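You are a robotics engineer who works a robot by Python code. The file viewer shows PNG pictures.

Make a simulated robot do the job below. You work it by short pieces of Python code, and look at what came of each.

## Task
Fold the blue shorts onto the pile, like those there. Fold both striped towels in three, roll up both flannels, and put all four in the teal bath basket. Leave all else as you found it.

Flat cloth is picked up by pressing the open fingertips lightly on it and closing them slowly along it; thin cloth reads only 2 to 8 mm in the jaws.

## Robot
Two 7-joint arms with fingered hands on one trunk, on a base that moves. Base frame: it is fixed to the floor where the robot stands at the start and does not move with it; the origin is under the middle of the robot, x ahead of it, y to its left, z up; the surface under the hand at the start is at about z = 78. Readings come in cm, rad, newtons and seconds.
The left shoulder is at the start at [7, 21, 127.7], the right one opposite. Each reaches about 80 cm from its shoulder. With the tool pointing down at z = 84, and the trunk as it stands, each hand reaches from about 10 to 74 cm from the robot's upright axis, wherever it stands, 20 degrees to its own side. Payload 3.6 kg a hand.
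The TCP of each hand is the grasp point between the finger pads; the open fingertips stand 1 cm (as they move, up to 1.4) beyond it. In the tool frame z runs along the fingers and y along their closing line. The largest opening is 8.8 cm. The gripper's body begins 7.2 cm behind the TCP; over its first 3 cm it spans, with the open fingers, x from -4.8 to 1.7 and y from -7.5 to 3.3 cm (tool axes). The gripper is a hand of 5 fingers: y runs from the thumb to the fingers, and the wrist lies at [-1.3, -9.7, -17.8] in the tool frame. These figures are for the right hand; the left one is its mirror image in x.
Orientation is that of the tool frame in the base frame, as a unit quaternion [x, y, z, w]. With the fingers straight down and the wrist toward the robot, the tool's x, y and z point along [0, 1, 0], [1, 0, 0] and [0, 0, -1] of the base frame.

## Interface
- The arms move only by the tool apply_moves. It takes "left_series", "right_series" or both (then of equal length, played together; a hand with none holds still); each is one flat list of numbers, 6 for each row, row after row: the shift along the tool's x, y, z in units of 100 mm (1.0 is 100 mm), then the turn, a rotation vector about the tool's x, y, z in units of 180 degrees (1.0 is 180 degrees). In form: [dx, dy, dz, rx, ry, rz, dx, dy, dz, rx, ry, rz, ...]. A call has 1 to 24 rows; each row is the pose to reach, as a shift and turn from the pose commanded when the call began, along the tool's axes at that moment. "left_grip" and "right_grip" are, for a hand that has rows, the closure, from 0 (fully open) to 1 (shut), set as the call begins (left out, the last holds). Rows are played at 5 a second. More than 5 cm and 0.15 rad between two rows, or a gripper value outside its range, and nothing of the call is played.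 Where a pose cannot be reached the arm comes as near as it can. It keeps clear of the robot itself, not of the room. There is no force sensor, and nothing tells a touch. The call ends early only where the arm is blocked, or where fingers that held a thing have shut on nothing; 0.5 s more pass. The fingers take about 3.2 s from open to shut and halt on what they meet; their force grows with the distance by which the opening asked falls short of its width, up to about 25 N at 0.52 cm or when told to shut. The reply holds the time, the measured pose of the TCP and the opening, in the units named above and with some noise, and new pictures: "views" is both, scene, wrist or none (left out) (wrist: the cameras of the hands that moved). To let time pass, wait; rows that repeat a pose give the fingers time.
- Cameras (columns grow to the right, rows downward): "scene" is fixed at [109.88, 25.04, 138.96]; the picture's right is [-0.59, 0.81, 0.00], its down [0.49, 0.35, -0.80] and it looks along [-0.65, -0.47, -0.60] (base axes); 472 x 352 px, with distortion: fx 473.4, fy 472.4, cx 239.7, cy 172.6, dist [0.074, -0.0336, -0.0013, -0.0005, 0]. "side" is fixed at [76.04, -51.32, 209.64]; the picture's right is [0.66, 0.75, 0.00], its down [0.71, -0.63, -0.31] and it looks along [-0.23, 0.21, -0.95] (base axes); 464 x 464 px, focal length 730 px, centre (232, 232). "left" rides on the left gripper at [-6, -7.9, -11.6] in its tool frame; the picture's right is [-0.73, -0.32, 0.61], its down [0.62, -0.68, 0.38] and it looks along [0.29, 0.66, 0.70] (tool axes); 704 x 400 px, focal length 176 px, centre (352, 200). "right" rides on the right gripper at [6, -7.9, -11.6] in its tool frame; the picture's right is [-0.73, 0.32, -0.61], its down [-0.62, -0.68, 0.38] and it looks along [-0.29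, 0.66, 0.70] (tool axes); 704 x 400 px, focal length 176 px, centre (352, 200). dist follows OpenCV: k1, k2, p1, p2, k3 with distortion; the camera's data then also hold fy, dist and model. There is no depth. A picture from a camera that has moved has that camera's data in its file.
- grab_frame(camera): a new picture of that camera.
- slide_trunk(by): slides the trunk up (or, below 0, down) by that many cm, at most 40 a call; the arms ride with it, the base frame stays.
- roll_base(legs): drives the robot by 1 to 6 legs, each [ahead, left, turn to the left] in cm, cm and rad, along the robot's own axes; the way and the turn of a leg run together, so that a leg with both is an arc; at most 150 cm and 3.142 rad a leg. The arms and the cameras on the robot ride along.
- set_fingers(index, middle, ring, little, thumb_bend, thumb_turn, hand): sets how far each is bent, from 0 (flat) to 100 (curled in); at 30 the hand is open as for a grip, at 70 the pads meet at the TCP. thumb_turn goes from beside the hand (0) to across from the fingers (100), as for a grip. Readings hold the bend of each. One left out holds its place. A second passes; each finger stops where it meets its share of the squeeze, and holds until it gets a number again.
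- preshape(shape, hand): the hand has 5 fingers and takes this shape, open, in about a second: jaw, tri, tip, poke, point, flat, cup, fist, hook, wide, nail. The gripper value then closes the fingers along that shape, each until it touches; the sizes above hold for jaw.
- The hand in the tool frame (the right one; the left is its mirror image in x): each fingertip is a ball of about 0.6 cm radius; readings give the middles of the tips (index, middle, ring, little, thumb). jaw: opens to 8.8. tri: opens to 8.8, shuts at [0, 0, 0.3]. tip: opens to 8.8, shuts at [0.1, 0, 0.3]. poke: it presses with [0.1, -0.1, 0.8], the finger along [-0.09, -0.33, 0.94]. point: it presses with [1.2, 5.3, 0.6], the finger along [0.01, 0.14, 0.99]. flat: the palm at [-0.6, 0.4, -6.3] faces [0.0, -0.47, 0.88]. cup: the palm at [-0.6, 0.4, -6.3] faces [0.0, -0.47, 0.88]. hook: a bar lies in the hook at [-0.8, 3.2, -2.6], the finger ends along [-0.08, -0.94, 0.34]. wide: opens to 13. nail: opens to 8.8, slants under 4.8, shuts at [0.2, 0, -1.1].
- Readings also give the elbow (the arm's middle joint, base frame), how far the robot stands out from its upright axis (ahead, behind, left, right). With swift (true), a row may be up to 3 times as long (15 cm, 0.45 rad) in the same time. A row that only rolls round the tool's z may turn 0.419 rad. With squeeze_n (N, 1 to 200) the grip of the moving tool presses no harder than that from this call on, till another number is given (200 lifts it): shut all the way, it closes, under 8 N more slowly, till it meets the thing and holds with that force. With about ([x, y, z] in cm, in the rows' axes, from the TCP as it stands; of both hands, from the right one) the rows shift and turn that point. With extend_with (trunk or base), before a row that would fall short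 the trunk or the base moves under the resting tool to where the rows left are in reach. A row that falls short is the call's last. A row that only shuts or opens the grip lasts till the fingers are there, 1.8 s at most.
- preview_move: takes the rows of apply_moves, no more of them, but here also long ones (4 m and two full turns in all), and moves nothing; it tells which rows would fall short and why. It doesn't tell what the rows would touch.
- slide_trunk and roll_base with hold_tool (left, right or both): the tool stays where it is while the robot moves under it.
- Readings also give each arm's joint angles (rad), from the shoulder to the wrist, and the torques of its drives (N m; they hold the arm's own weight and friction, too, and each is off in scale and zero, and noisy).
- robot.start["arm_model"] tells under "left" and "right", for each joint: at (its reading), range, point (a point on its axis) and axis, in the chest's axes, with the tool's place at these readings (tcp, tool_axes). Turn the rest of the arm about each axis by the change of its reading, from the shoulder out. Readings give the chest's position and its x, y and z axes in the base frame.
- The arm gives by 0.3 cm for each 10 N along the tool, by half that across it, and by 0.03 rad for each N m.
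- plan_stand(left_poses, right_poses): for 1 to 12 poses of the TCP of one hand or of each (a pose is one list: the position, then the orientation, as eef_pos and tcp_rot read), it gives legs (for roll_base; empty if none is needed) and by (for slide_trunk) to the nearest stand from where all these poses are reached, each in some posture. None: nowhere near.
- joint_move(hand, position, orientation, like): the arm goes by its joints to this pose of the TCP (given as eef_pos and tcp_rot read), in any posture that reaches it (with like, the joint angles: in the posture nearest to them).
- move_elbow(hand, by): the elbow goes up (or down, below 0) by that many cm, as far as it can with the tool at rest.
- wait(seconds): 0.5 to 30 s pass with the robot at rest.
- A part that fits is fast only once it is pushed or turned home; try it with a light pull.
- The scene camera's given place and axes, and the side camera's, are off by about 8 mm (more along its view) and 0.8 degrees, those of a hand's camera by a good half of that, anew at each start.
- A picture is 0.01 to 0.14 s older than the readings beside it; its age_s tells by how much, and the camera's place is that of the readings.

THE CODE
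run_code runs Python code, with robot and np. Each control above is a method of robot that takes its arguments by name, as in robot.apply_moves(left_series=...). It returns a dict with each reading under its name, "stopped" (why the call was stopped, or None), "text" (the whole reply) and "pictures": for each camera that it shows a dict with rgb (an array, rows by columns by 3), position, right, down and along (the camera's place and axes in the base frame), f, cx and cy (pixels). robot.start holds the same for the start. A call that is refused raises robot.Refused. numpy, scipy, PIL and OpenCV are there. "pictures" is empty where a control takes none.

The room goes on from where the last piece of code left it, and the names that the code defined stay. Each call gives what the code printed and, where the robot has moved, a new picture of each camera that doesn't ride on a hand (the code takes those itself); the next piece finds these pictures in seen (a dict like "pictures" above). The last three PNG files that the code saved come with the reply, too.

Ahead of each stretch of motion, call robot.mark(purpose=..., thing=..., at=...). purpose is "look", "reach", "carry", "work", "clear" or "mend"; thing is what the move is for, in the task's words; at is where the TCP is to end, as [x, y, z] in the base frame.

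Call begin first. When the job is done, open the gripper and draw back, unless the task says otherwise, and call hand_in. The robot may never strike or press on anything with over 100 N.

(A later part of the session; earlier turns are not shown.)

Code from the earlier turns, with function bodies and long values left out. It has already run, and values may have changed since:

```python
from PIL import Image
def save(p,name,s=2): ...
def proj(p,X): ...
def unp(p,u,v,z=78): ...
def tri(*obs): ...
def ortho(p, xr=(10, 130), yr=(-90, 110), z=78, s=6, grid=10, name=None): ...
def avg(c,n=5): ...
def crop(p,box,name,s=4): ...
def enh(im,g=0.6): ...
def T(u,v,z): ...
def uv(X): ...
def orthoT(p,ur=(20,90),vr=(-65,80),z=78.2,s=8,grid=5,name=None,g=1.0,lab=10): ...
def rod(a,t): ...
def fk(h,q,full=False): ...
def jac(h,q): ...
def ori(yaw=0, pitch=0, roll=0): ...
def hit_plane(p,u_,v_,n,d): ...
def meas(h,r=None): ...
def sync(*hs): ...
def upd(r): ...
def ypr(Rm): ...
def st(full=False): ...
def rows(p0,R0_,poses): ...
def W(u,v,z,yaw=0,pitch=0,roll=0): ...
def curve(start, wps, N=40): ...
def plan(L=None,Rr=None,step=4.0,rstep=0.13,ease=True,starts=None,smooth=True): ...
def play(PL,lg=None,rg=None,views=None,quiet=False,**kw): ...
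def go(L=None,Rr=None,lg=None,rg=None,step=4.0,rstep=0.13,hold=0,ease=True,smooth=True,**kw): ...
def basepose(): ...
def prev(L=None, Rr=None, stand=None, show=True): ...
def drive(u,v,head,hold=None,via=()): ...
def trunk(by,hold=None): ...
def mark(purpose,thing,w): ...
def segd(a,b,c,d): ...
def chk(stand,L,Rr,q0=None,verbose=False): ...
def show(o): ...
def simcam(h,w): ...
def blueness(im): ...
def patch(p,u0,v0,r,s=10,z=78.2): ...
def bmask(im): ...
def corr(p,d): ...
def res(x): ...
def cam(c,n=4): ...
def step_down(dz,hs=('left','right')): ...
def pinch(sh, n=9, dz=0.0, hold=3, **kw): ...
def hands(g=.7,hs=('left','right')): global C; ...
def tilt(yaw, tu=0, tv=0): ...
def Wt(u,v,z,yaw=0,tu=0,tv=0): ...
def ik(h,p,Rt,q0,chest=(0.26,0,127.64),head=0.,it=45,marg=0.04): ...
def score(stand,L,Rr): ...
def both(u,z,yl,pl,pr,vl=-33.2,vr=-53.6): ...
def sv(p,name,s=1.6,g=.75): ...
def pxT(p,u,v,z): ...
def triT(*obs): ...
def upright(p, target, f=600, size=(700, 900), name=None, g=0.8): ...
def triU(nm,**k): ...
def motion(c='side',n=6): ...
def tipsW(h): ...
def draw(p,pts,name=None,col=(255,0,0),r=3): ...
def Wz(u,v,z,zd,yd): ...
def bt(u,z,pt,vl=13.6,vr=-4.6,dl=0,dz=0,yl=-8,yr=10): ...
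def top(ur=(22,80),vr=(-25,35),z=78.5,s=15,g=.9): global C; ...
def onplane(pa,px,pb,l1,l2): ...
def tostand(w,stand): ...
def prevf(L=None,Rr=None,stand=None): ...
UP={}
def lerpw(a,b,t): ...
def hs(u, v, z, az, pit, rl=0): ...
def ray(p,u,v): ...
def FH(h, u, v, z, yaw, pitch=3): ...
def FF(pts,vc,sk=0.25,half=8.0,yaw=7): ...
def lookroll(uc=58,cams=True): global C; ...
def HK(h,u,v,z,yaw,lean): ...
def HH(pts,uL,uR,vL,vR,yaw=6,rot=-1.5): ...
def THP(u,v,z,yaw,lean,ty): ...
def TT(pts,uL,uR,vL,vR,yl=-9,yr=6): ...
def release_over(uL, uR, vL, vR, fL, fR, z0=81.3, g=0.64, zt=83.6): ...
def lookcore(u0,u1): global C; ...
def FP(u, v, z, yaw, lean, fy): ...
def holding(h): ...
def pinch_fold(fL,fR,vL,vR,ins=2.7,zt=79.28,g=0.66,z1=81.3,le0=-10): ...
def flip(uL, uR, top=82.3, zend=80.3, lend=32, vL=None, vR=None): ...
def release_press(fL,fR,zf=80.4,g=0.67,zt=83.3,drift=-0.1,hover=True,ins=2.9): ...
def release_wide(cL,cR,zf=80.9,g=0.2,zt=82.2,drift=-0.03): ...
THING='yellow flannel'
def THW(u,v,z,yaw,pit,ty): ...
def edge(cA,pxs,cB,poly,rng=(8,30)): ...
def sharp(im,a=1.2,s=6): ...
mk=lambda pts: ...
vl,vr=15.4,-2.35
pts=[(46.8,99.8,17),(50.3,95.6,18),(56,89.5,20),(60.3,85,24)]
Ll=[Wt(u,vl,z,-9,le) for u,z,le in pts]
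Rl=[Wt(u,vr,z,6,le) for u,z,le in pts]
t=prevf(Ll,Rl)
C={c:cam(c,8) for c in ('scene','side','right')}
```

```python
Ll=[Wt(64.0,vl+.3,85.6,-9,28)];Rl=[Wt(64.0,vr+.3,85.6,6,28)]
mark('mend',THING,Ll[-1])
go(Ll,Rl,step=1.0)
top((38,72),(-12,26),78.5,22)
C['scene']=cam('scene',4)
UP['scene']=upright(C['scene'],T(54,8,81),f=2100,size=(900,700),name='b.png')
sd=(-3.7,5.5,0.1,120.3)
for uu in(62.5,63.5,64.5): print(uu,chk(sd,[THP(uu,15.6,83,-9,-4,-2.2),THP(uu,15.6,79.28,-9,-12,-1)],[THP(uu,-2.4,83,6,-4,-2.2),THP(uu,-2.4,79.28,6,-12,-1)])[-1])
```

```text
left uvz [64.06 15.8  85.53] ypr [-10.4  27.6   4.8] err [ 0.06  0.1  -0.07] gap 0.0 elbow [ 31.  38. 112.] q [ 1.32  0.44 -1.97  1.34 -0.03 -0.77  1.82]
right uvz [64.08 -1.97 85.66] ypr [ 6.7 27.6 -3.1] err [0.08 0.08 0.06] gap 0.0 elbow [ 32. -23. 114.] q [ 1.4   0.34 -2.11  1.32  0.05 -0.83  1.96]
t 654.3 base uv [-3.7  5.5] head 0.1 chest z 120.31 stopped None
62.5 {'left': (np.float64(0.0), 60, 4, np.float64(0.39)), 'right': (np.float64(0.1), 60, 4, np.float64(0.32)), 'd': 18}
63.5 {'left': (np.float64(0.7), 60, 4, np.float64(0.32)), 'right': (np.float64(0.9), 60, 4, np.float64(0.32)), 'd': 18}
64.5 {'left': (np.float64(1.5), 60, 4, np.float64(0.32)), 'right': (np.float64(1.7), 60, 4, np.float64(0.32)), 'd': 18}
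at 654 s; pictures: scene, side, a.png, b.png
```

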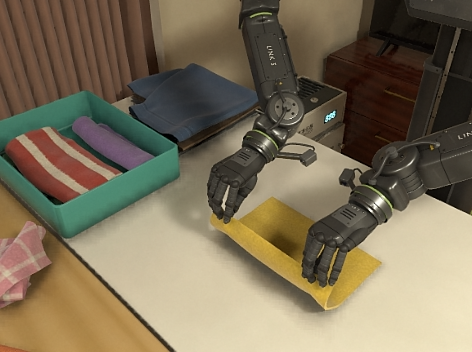

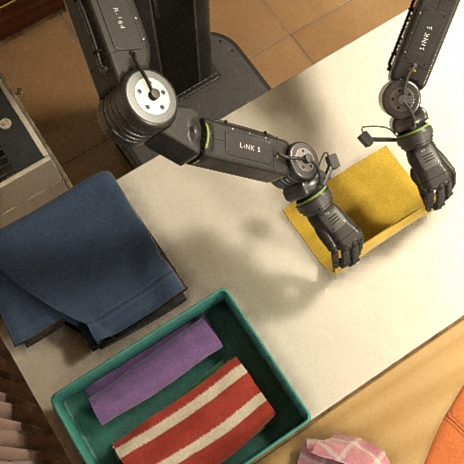

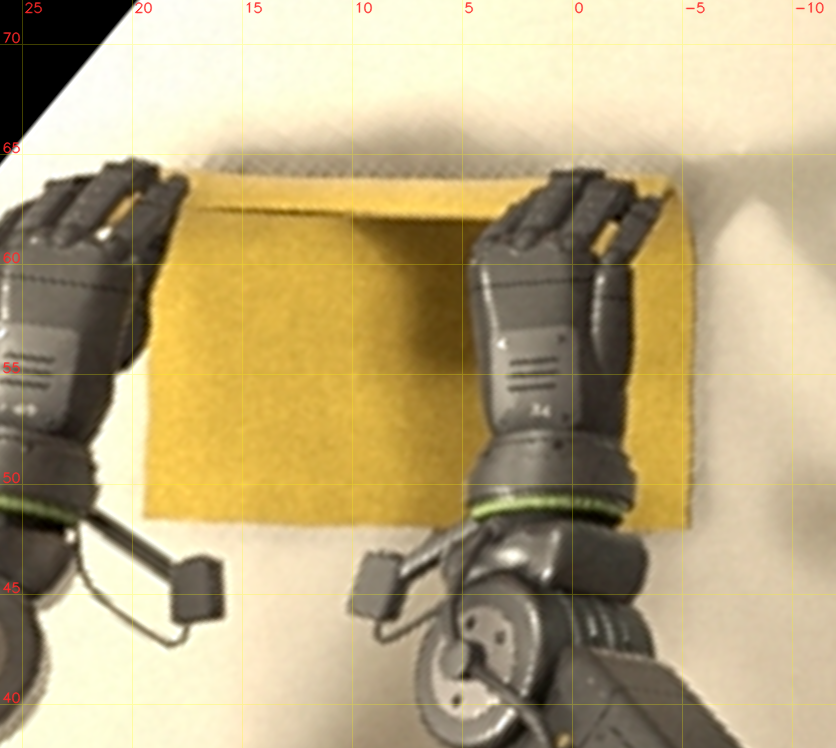

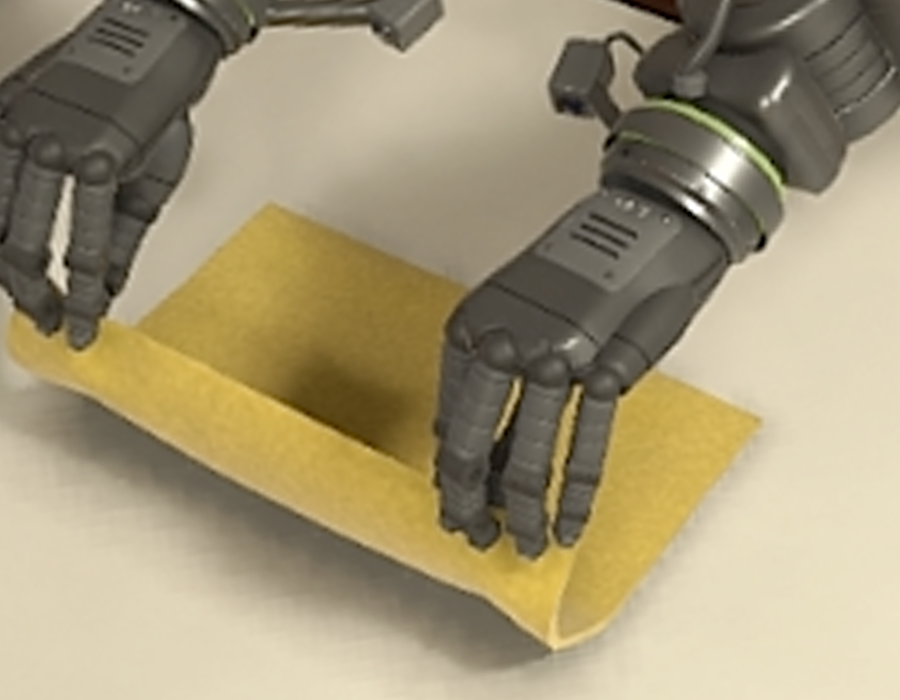

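```python
pts=[(64.5,83.9,39),(64.5,82.5,48),(63.7,81.7,50),(62.2,81.2,49)]
Ll=[Wt(u,15.75,z,-9,le) for u,z,le in pts];Rl=[Wt(u-.3,-2.0,z,6,le) for u,z,le in pts]
t=prevf(Ll,Rl);print(t)
if t=='ok':
    mark('work',THING,Ll[-1])
    go(Ll,Rl,step=1.0,rstep=0.09)
    lookroll(60)
```

```text
ok
left uvz [62.3  15.82 81.18] ypr [-13.8  48.6  10.3] err [ 0.1   0.07 -0.02] gap 0.0 elbow [ 28.  36. 105.] q [ 1.05  0.38 -1.93  1.18 -0.72 -1.02  2.22]
right uvz [62.01 -1.97 81.26] ypr [ 9.  48.5 -7. ] err [0.11 0.03 0.06] gap 0.0 elbow [ 30. -21. 106.] q [ 1.14  0.28 -2.13  1.17 -0.53 -1.13  2.31]
t 656.4 base uv [-3.7  5.5] head 0.1 chest z 120.3 stopped None
at 656 s; pictures: scene, side, a.png, b.png, c.png
```

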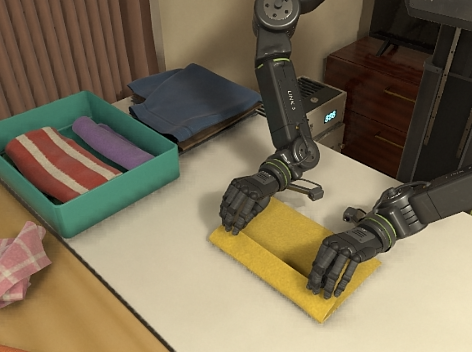

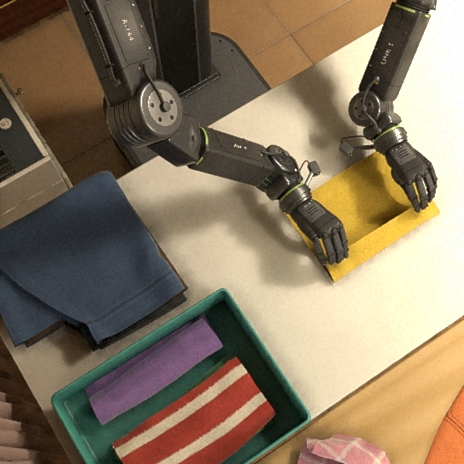

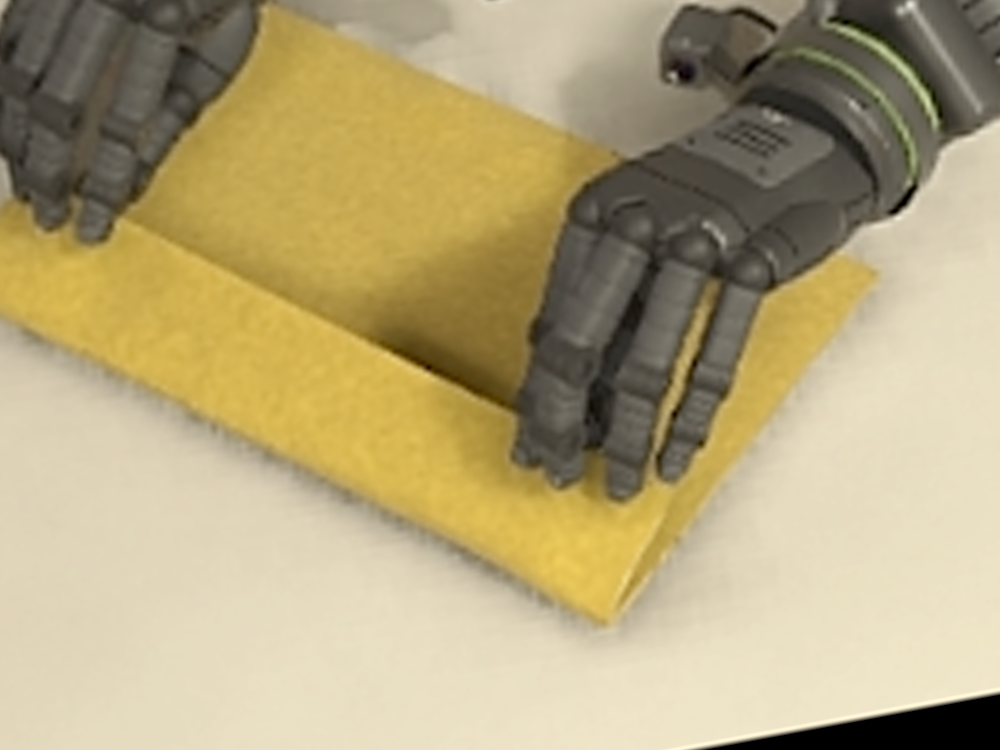

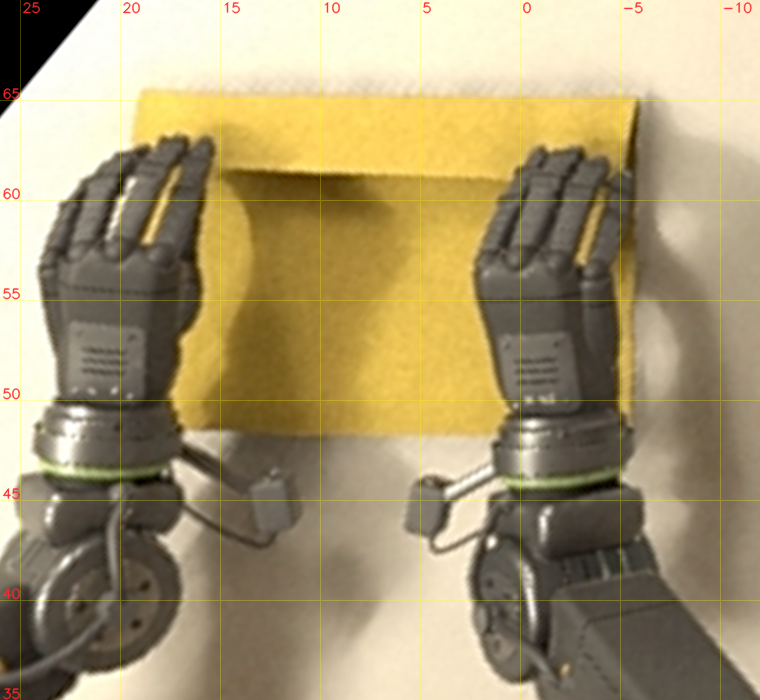

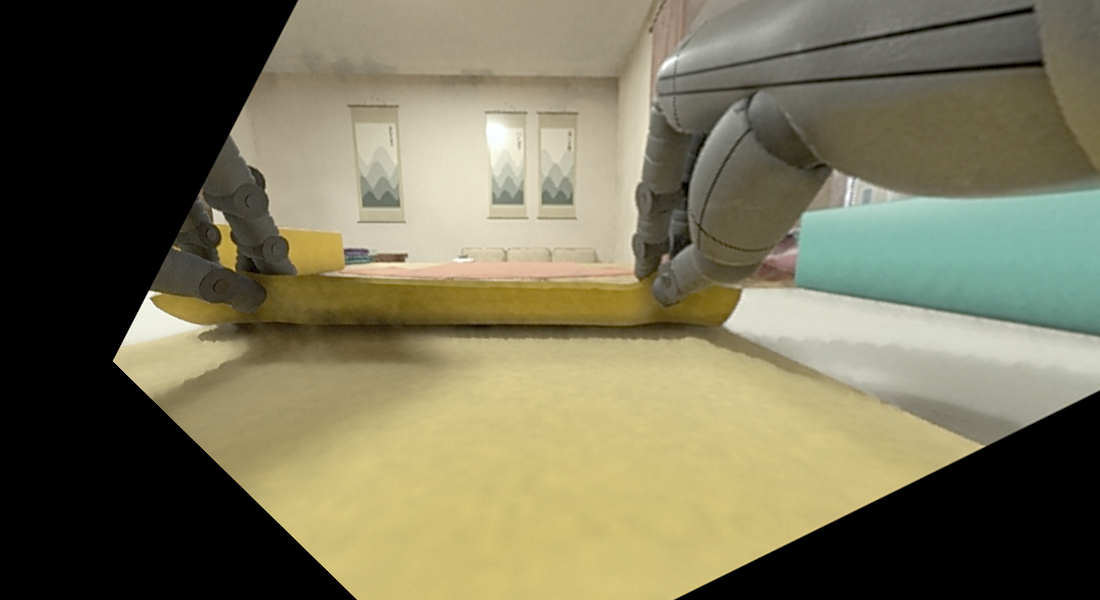

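```python
mark('reach',THING,THP(62.3,15.7,83.6,-9,-4,-2.3))
release_over(62.2,61.9,15.7,-2.1,65.3,65.0,z0=81.15,g=0.68)
lookroll(60)
C2_={c:cam(c,2) for c in ('left','right')}
a=orthoT(C2_['left'],(55,69),(6,22),z=79.8,s=30,name=None,g=.9);b=orthoT(C2_['right'],(55,69),(-10,6),z=79.8,s=30,name=None,g=.9)
Image.fromarray(np.hstack([a,b])).save('c.png')
```

```text
ok
left uvz [64.62 15.43 83.75] ypr [-9.1 -3.9 -0.7] err [0.04 0.09 0.01] gap 2.82 elbow [ 33.  31. 115.] q [ 1.43  0.23 -2.04  0.87  1.38 -0.61  0.75]
right uvz [64.36 -1.71 83.73] ypr [ 5.9 -3.8  0.2] err [ 0.05  0.15 -0.01] gap 2.95 elbow [ 33. -18. 115.] q [ 1.43  0.18 -2.03  0.86  1.29 -0.66  0.89]
t 661.0 base uv [-3.7  5.5] head 0.1 chest z 120.4 stopped None
at 661 s; pictures: scene, side, a.png, b.png, c.png
```

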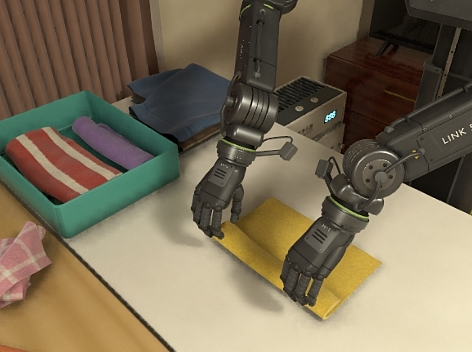

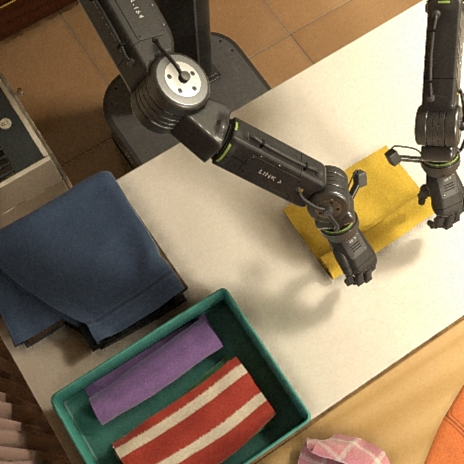

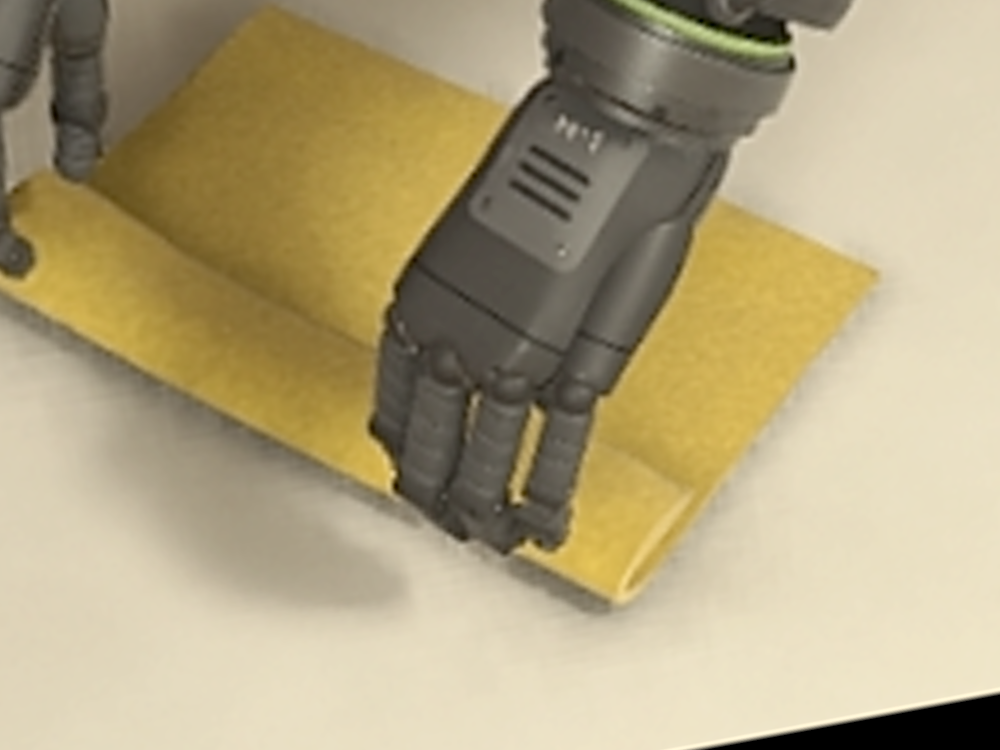

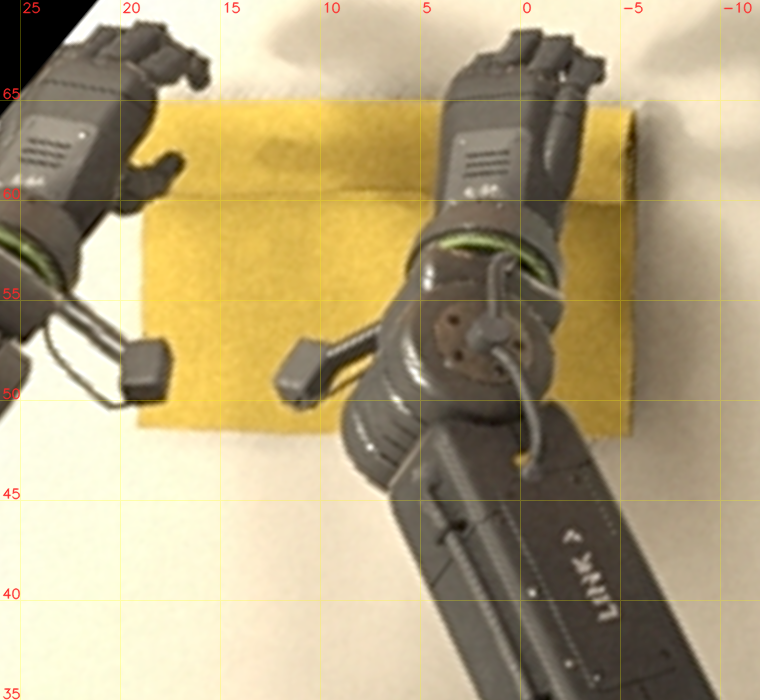

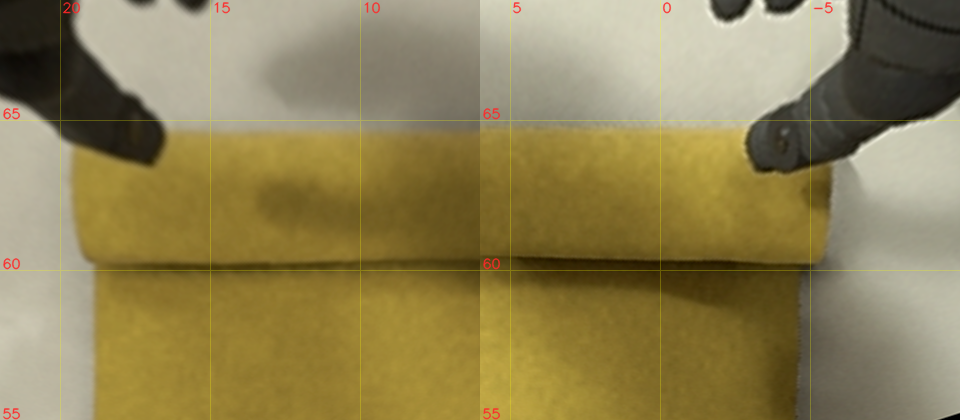

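```python
mark('reach',THING,THP(62.1,15.7,79.25,-9,-10,-2.2))
ok=pinch_fold(65.0,64.75,15.7,-2.2,ins=2.95,zt=79.24,g=0.65);print(ok)
lookroll(60)
```

```text
ok
left [[66.3, 14.6, 78.7], [66.5, 16.1, 78.6], [66.8, 17.4, 78.9], [67.3, 18.6, 79.7], [62.2, 15.7, 79.4]]
right [[66.2, -1.1, 78.6], [66.2, -2.5, 78.6], [66.5, -3.9, 78.9], [66.9, -5.0, 79.8], [62.0, -2.1, 79.5]]
left uvz [63.12 15.53 79.52] ypr [ -9.3 -11.8  -2. ] err [ 0.04 -0.01  0.19] gap 0.0 elbow [ 32.  28. 111.] q [ 1.29  0.12 -1.9   0.58  1.56 -0.71  0.42]
   bend [68.0, 70.0, 72.0, 72.0, 70.0, 100.0] tips [[-0.55, 0.39, 0.36], [0.92, 0.4, 0.52], [2.22, -0.09, 0.1], [3.61, 0.13, -1.01], [0.06, -0.95, 0.44]] tau [13.38, 0.6, 2.45, -1.76, -0.34, -0.29, 0.01]
right uvz [62.83 -1.95 79.46] ypr [  6.2 -12.2   1.5] err [-0.01  0.14  0.13] gap 0.0 elbow [ 32. -15. 111.] q [ 1.28  0.07 -1.89  0.56  1.49 -0.74  0.54]
   bend [69.0, 71.0, 72.0, 72.0, 69.0, 100.0] tips [[0.61, 0.31, 0.4], [-1.08, 0.04, 0.37], [-2.36, -0.12, 0.12], [-3.58, 0.1, -0.99], [0.1, -1.04, 0.23]] tau [14.46, 0.78, 1.91, -1.21, -0.28, -0.11, -0.17]
t 665.0 base uv [-3.7  5.5] head 0.1 chest z 120.4 stopped None
True
at 665 s; pictures: scene, side, a.png, b.png, c.png
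```

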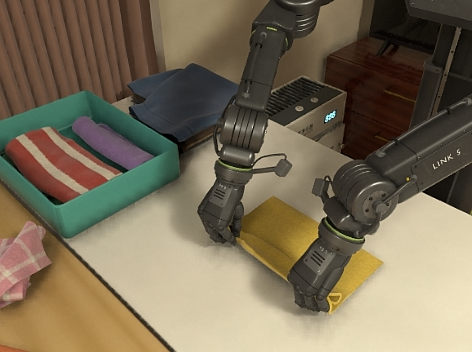

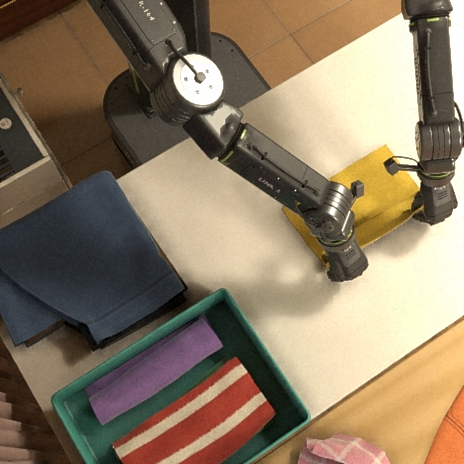

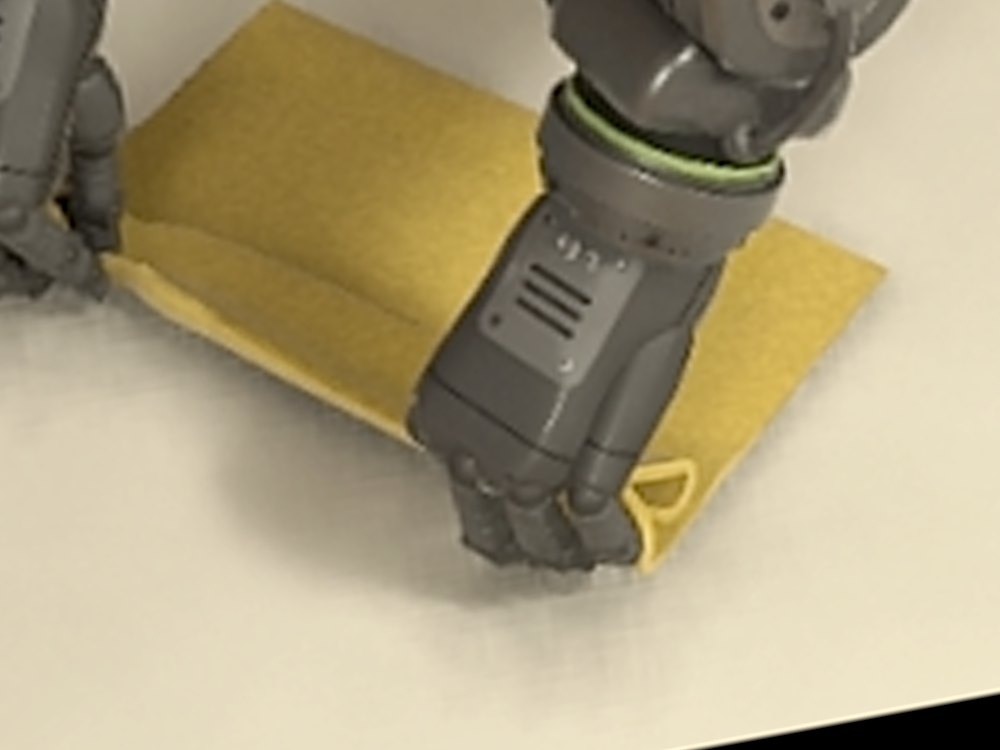

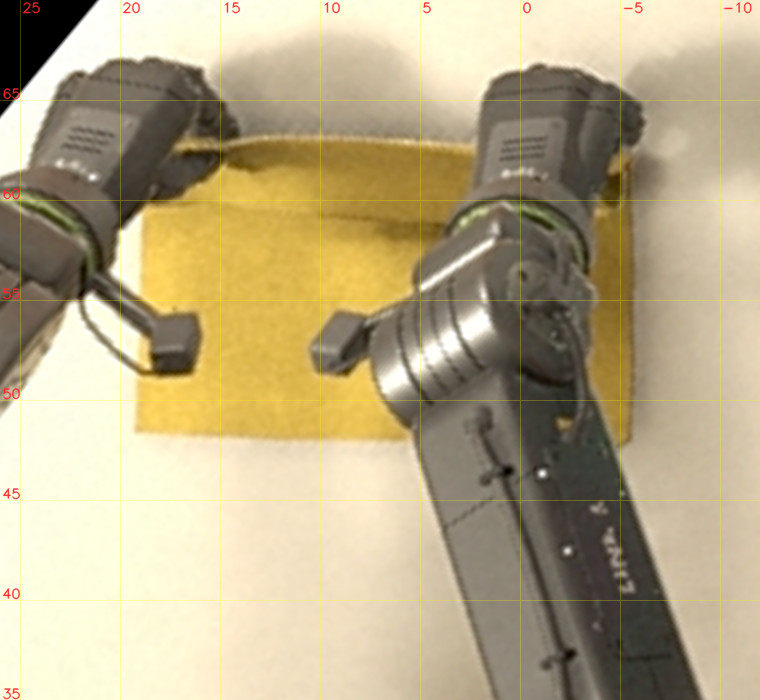

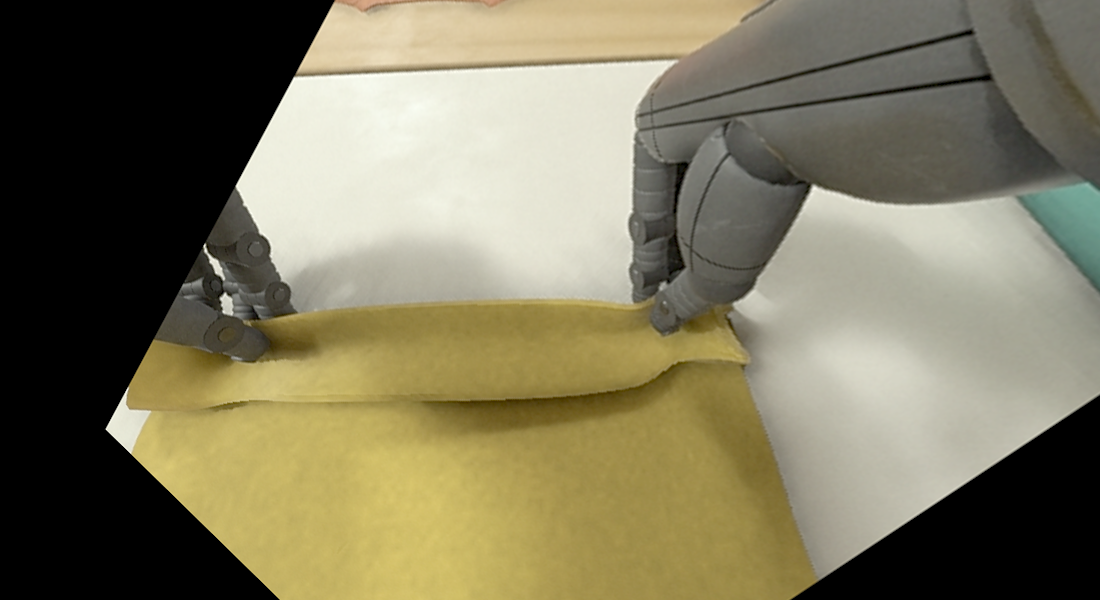

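```python
st()
```

```text
left uvz [63.12 15.53 79.52] ypr [ -9.3 -11.8  -2. ] err [ 0.04 -0.01  0.19] gap 0.0 elbow [ 32.  28. 111.] q [ 1.29  0.12 -1.9   0.58  1.56 -0.71  0.42]
right uvz [62.83 -1.95 79.46] ypr [  6.2 -12.2   1.5] err [-0.01  0.14  0.13] gap 0.0 elbow [ 32. -15. 111.] q [ 1.28  0.07 -1.89  0.56  1.49 -0.74  0.54]
t 665.0 base uv [-3.7  5.5] head 0.1 chest z 120.4 stopped None
at 665 s; pictures: none, as the robot has not moved
```

```python
print(holding('left'),holding('right'))
lookroll(56)
```

```text
True True
at 665 s; pictures: a.png, b.png, c.png
```

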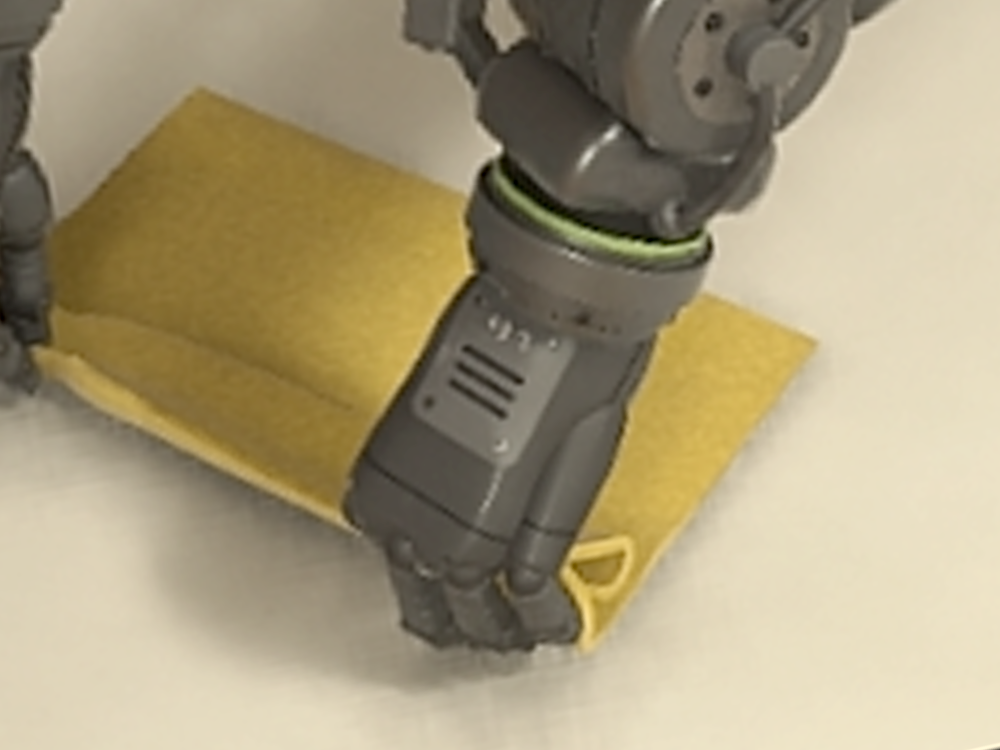

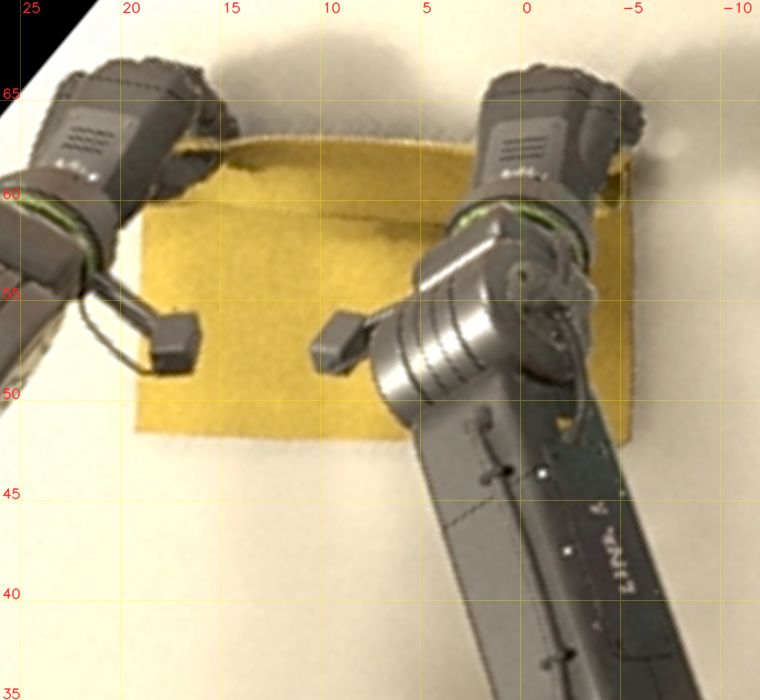

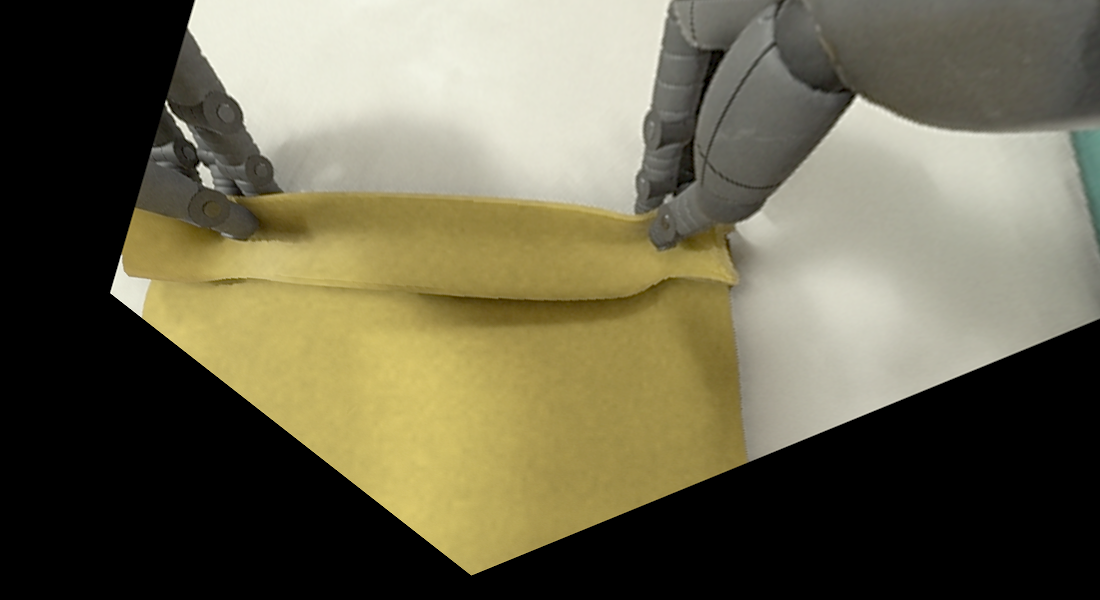

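```python
ok=flip(56.6,56.2,top=82.3,zend=80.3,vL=15.6,vR=-2.1)
print(ok,holding('left'),holding('right'))
lookroll(56)
```

```text
ok
left uvz [56.49 15.64 80.43] ypr [-10.5  31.7   5.3] err [-0.11  0.04  0.13] gap 0.0 elbow [ 28.  40. 108.] q [ 1.16  0.51 -1.98  1.52 -0.33 -1.    1.98]
   bend [66.0, 69.0, 72.0, 72.0, 70.0, 100.0] tips [[-0.62, 0.56, 0.34], [0.84, 0.43, 0.55], [2.37, -0.1, -0.01], [3.61, 0.13, -1.01], [-0.03, -0.78, 0.46]] tau [11.0, 1.74, 4.04, 0.16, -0.05, -0.45, 0.1]
right uvz [56.07 -1.94 80.45] ypr [ 6.8 31.9 -3.7] err [-0.13  0.16  0.15] gap 0.0 elbow [ 30. -25. 109.] q [ 1.21  0.42 -2.07  1.52 -0.25 -1.1   2.06]
   bend [66.0, 71.0, 72.0, 72.0, 70.0, 100.0] tips [[0.66, 0.5, 0.38], [-0.98, 0.09, 0.43], [-2.36, -0.12, 0.12], [-3.58, 0.1, -0.99], [0.23, -0.82, 0.28]] tau [11.49, 2.41, 3.64, 0.79, -0.06, -0.68, -0.12]
t 667.8 base uv [-3.7  5.5] head 0.1 chest z 120.34 stopped None
True True True
at 668 s; pictures: scene, side, a.png, b.png, c.png
```

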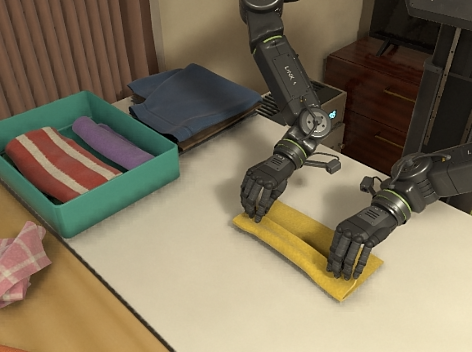

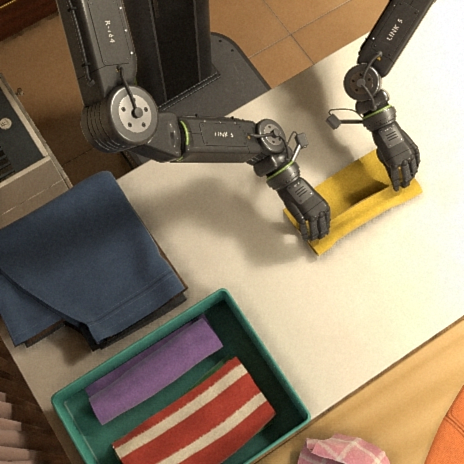

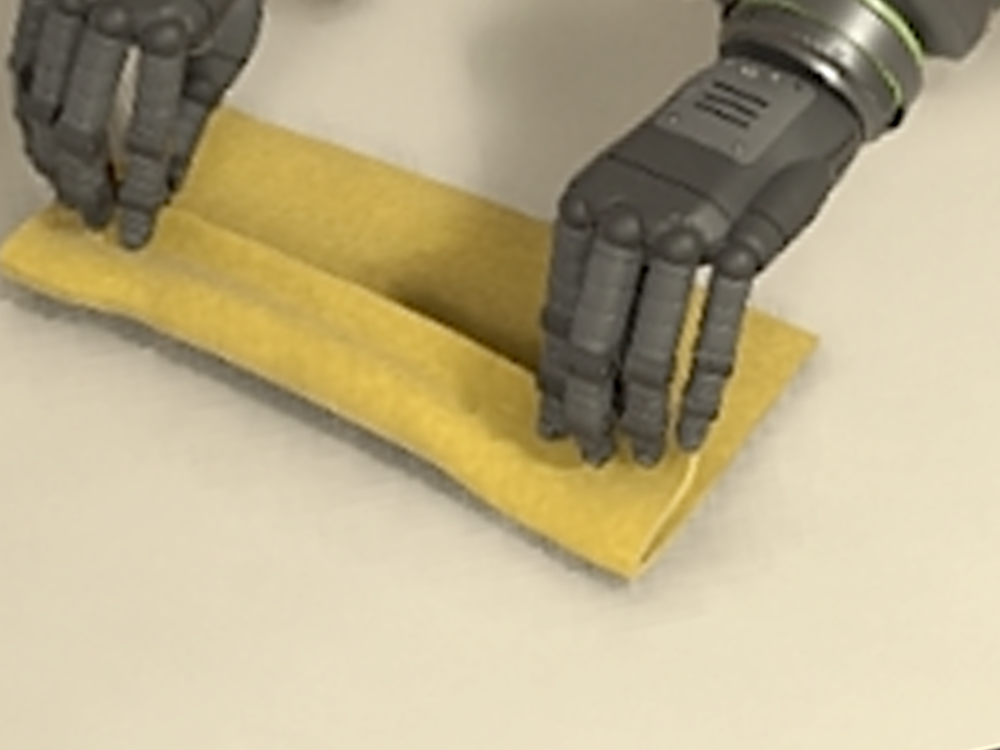

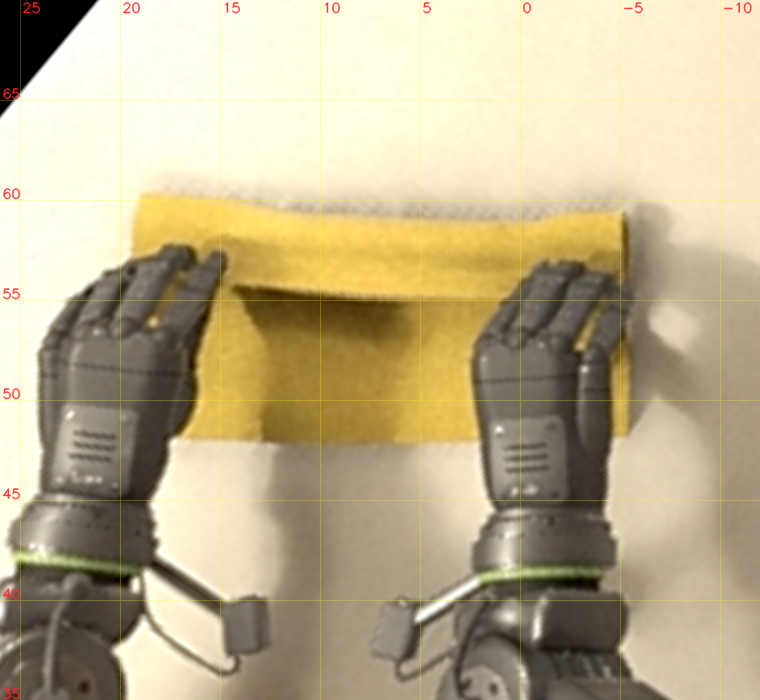

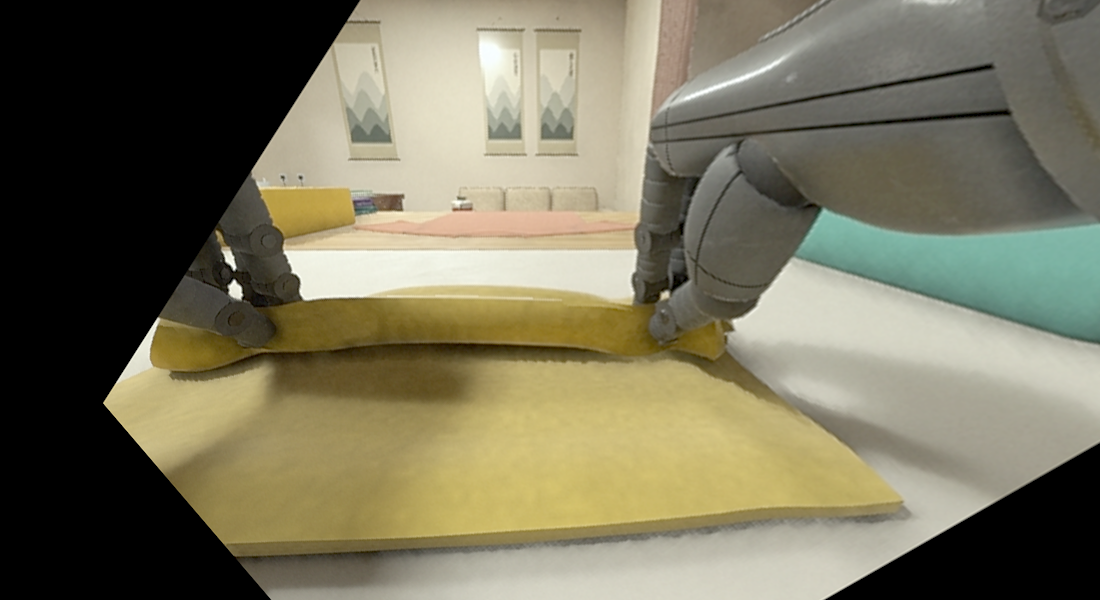

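```python
release_press(60.0,59.4,zf=80.5,drift=-0.08)
st(True)
lookroll(56)
```

```text
ok
left uvz [59.21 15.36 83.42] ypr [-9.  -4.9 -0.8] err [-0.08  0.1   0.01] gap 3.04 elbow [ 32.  35. 117.] q [ 1.49  0.36 -2.09  1.24  1.1  -0.66  1.11]
right uvz [58.74 -1.77 83.49] ypr [ 6.  -5.   0.5] err [0.04 0.1  0.08] gap 3.07 elbow [ 33. -22. 117.] q [ 1.49  0.32 -2.09  1.24  1.06 -0.72  1.23]
t 672.0 base uv [-3.7  5.5] head 0.1 chest z 120.59 stopped None
left uvz [59.21 15.36 83.42] ypr [-9.  -4.9 -0.8] err [-0.08  0.1   0.01] gap 3.04 elbow [ 32.  35. 117.] q [ 1.49  0.36 -2.09  1.24  1.1  -0.66  1.11]
   bend [57.0, 57.0, 57.0, 57.0, 56.0, 100.0] tips [[-0.51, 1.99, 0.31], [0.93, 2.11, 0.3], [2.33, 2.08, 0.0], [3.62, 2.34, -1.0], [0.01, -2.16, 0.17]] tau [16.14, -0.04, 5.29, -1.01, -0.23, 0.19, 0.11]
right uvz [58.74 -1.77 83.49] ypr [ 6.  -5.   0.5] err [0.04 0.1  0.08] gap 3.07 elbow [ 33. -22. 117.] q [ 1.49  0.32 -2.09  1.24  1.06 -0.72  1.23]
   bend [56.0, 57.0, 57.0, 57.0, 55.0, 100.0] tips [[0.43, 2.19, 0.17], [-0.99, 2.03, 0.32], [-2.31, 2.14, -0.04], [-3.5, 2.3, -1.14], [0.08, -2.19, 0.22]] tau [15.09, 0.8, 5.14, -0.87, -0.17, 0.13, -0.1]
t 672.0 base uv [-3.7  5.5] head 0.1 chest z 120.59 stopped None
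at 672 s; pictures: scene, side, a.png, b.png, c.png
```

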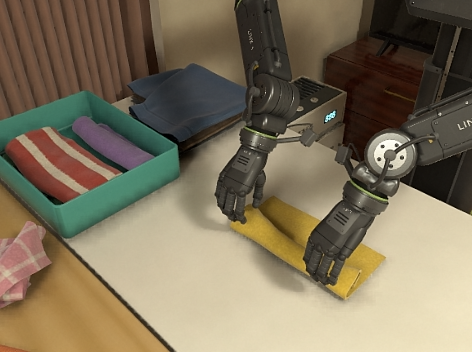

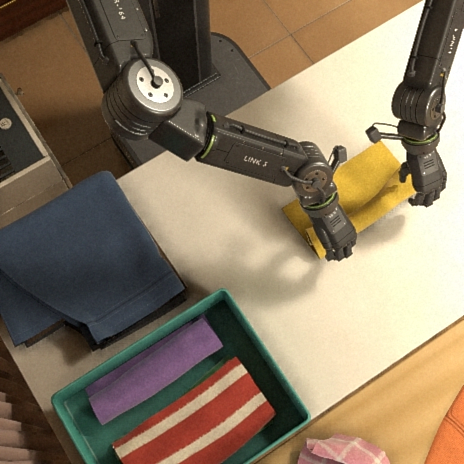

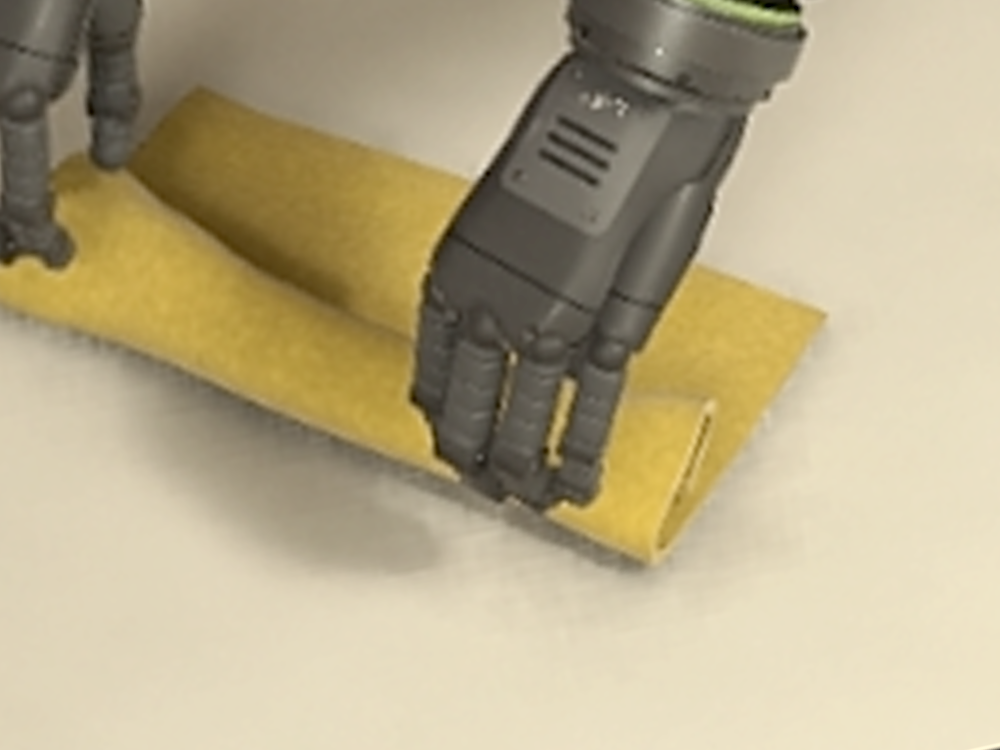

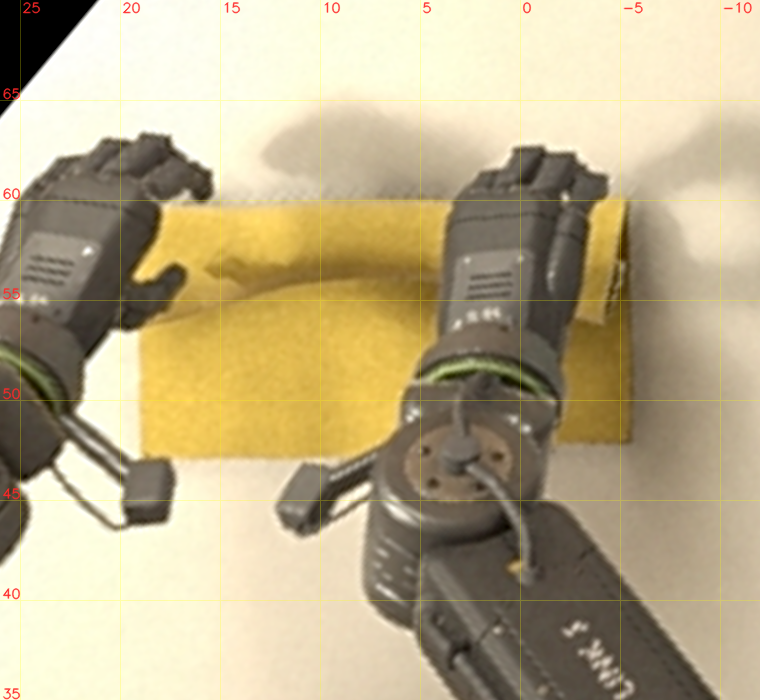

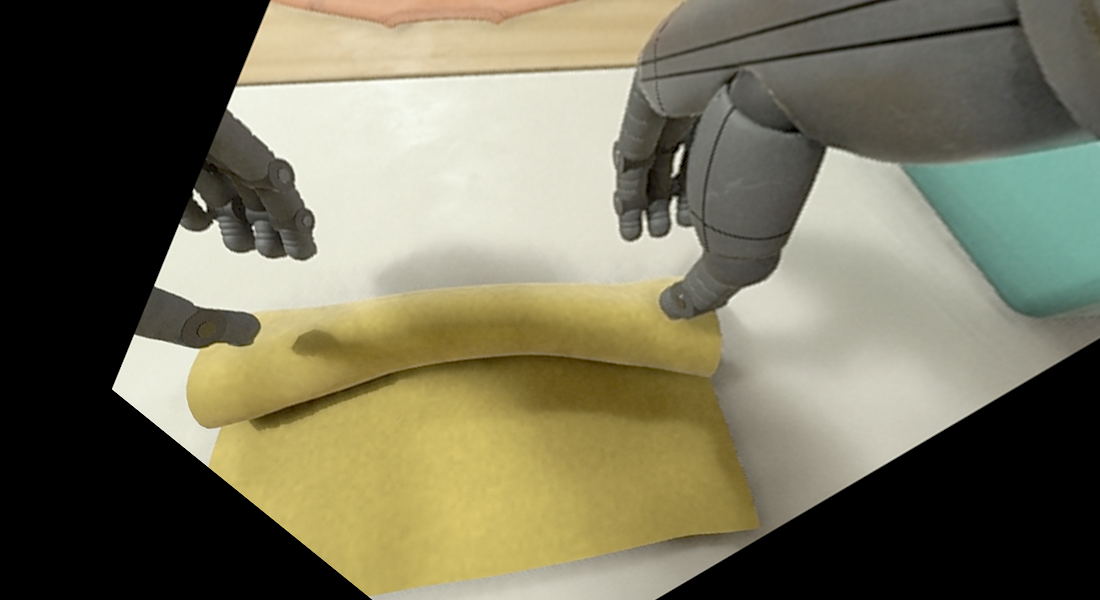

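```python
C={c:cam(c,4) for c in ('left','right','scene','side')}
UP['scene']=upright(C['scene'],T(56,18,80),f=5200,size=(1000,750),name='a.png')
UP['left']=upright(C['left'],T(57,12,80),f=380,size=(1100,700),name='b.png',g=.6)
UP['side']=upright(C['side'],T(56,-3,80),f=8000,size=(900,750),name='c.png',g=.8)
```

```text
at 672 s; pictures: a.png, b.png, c.png
```

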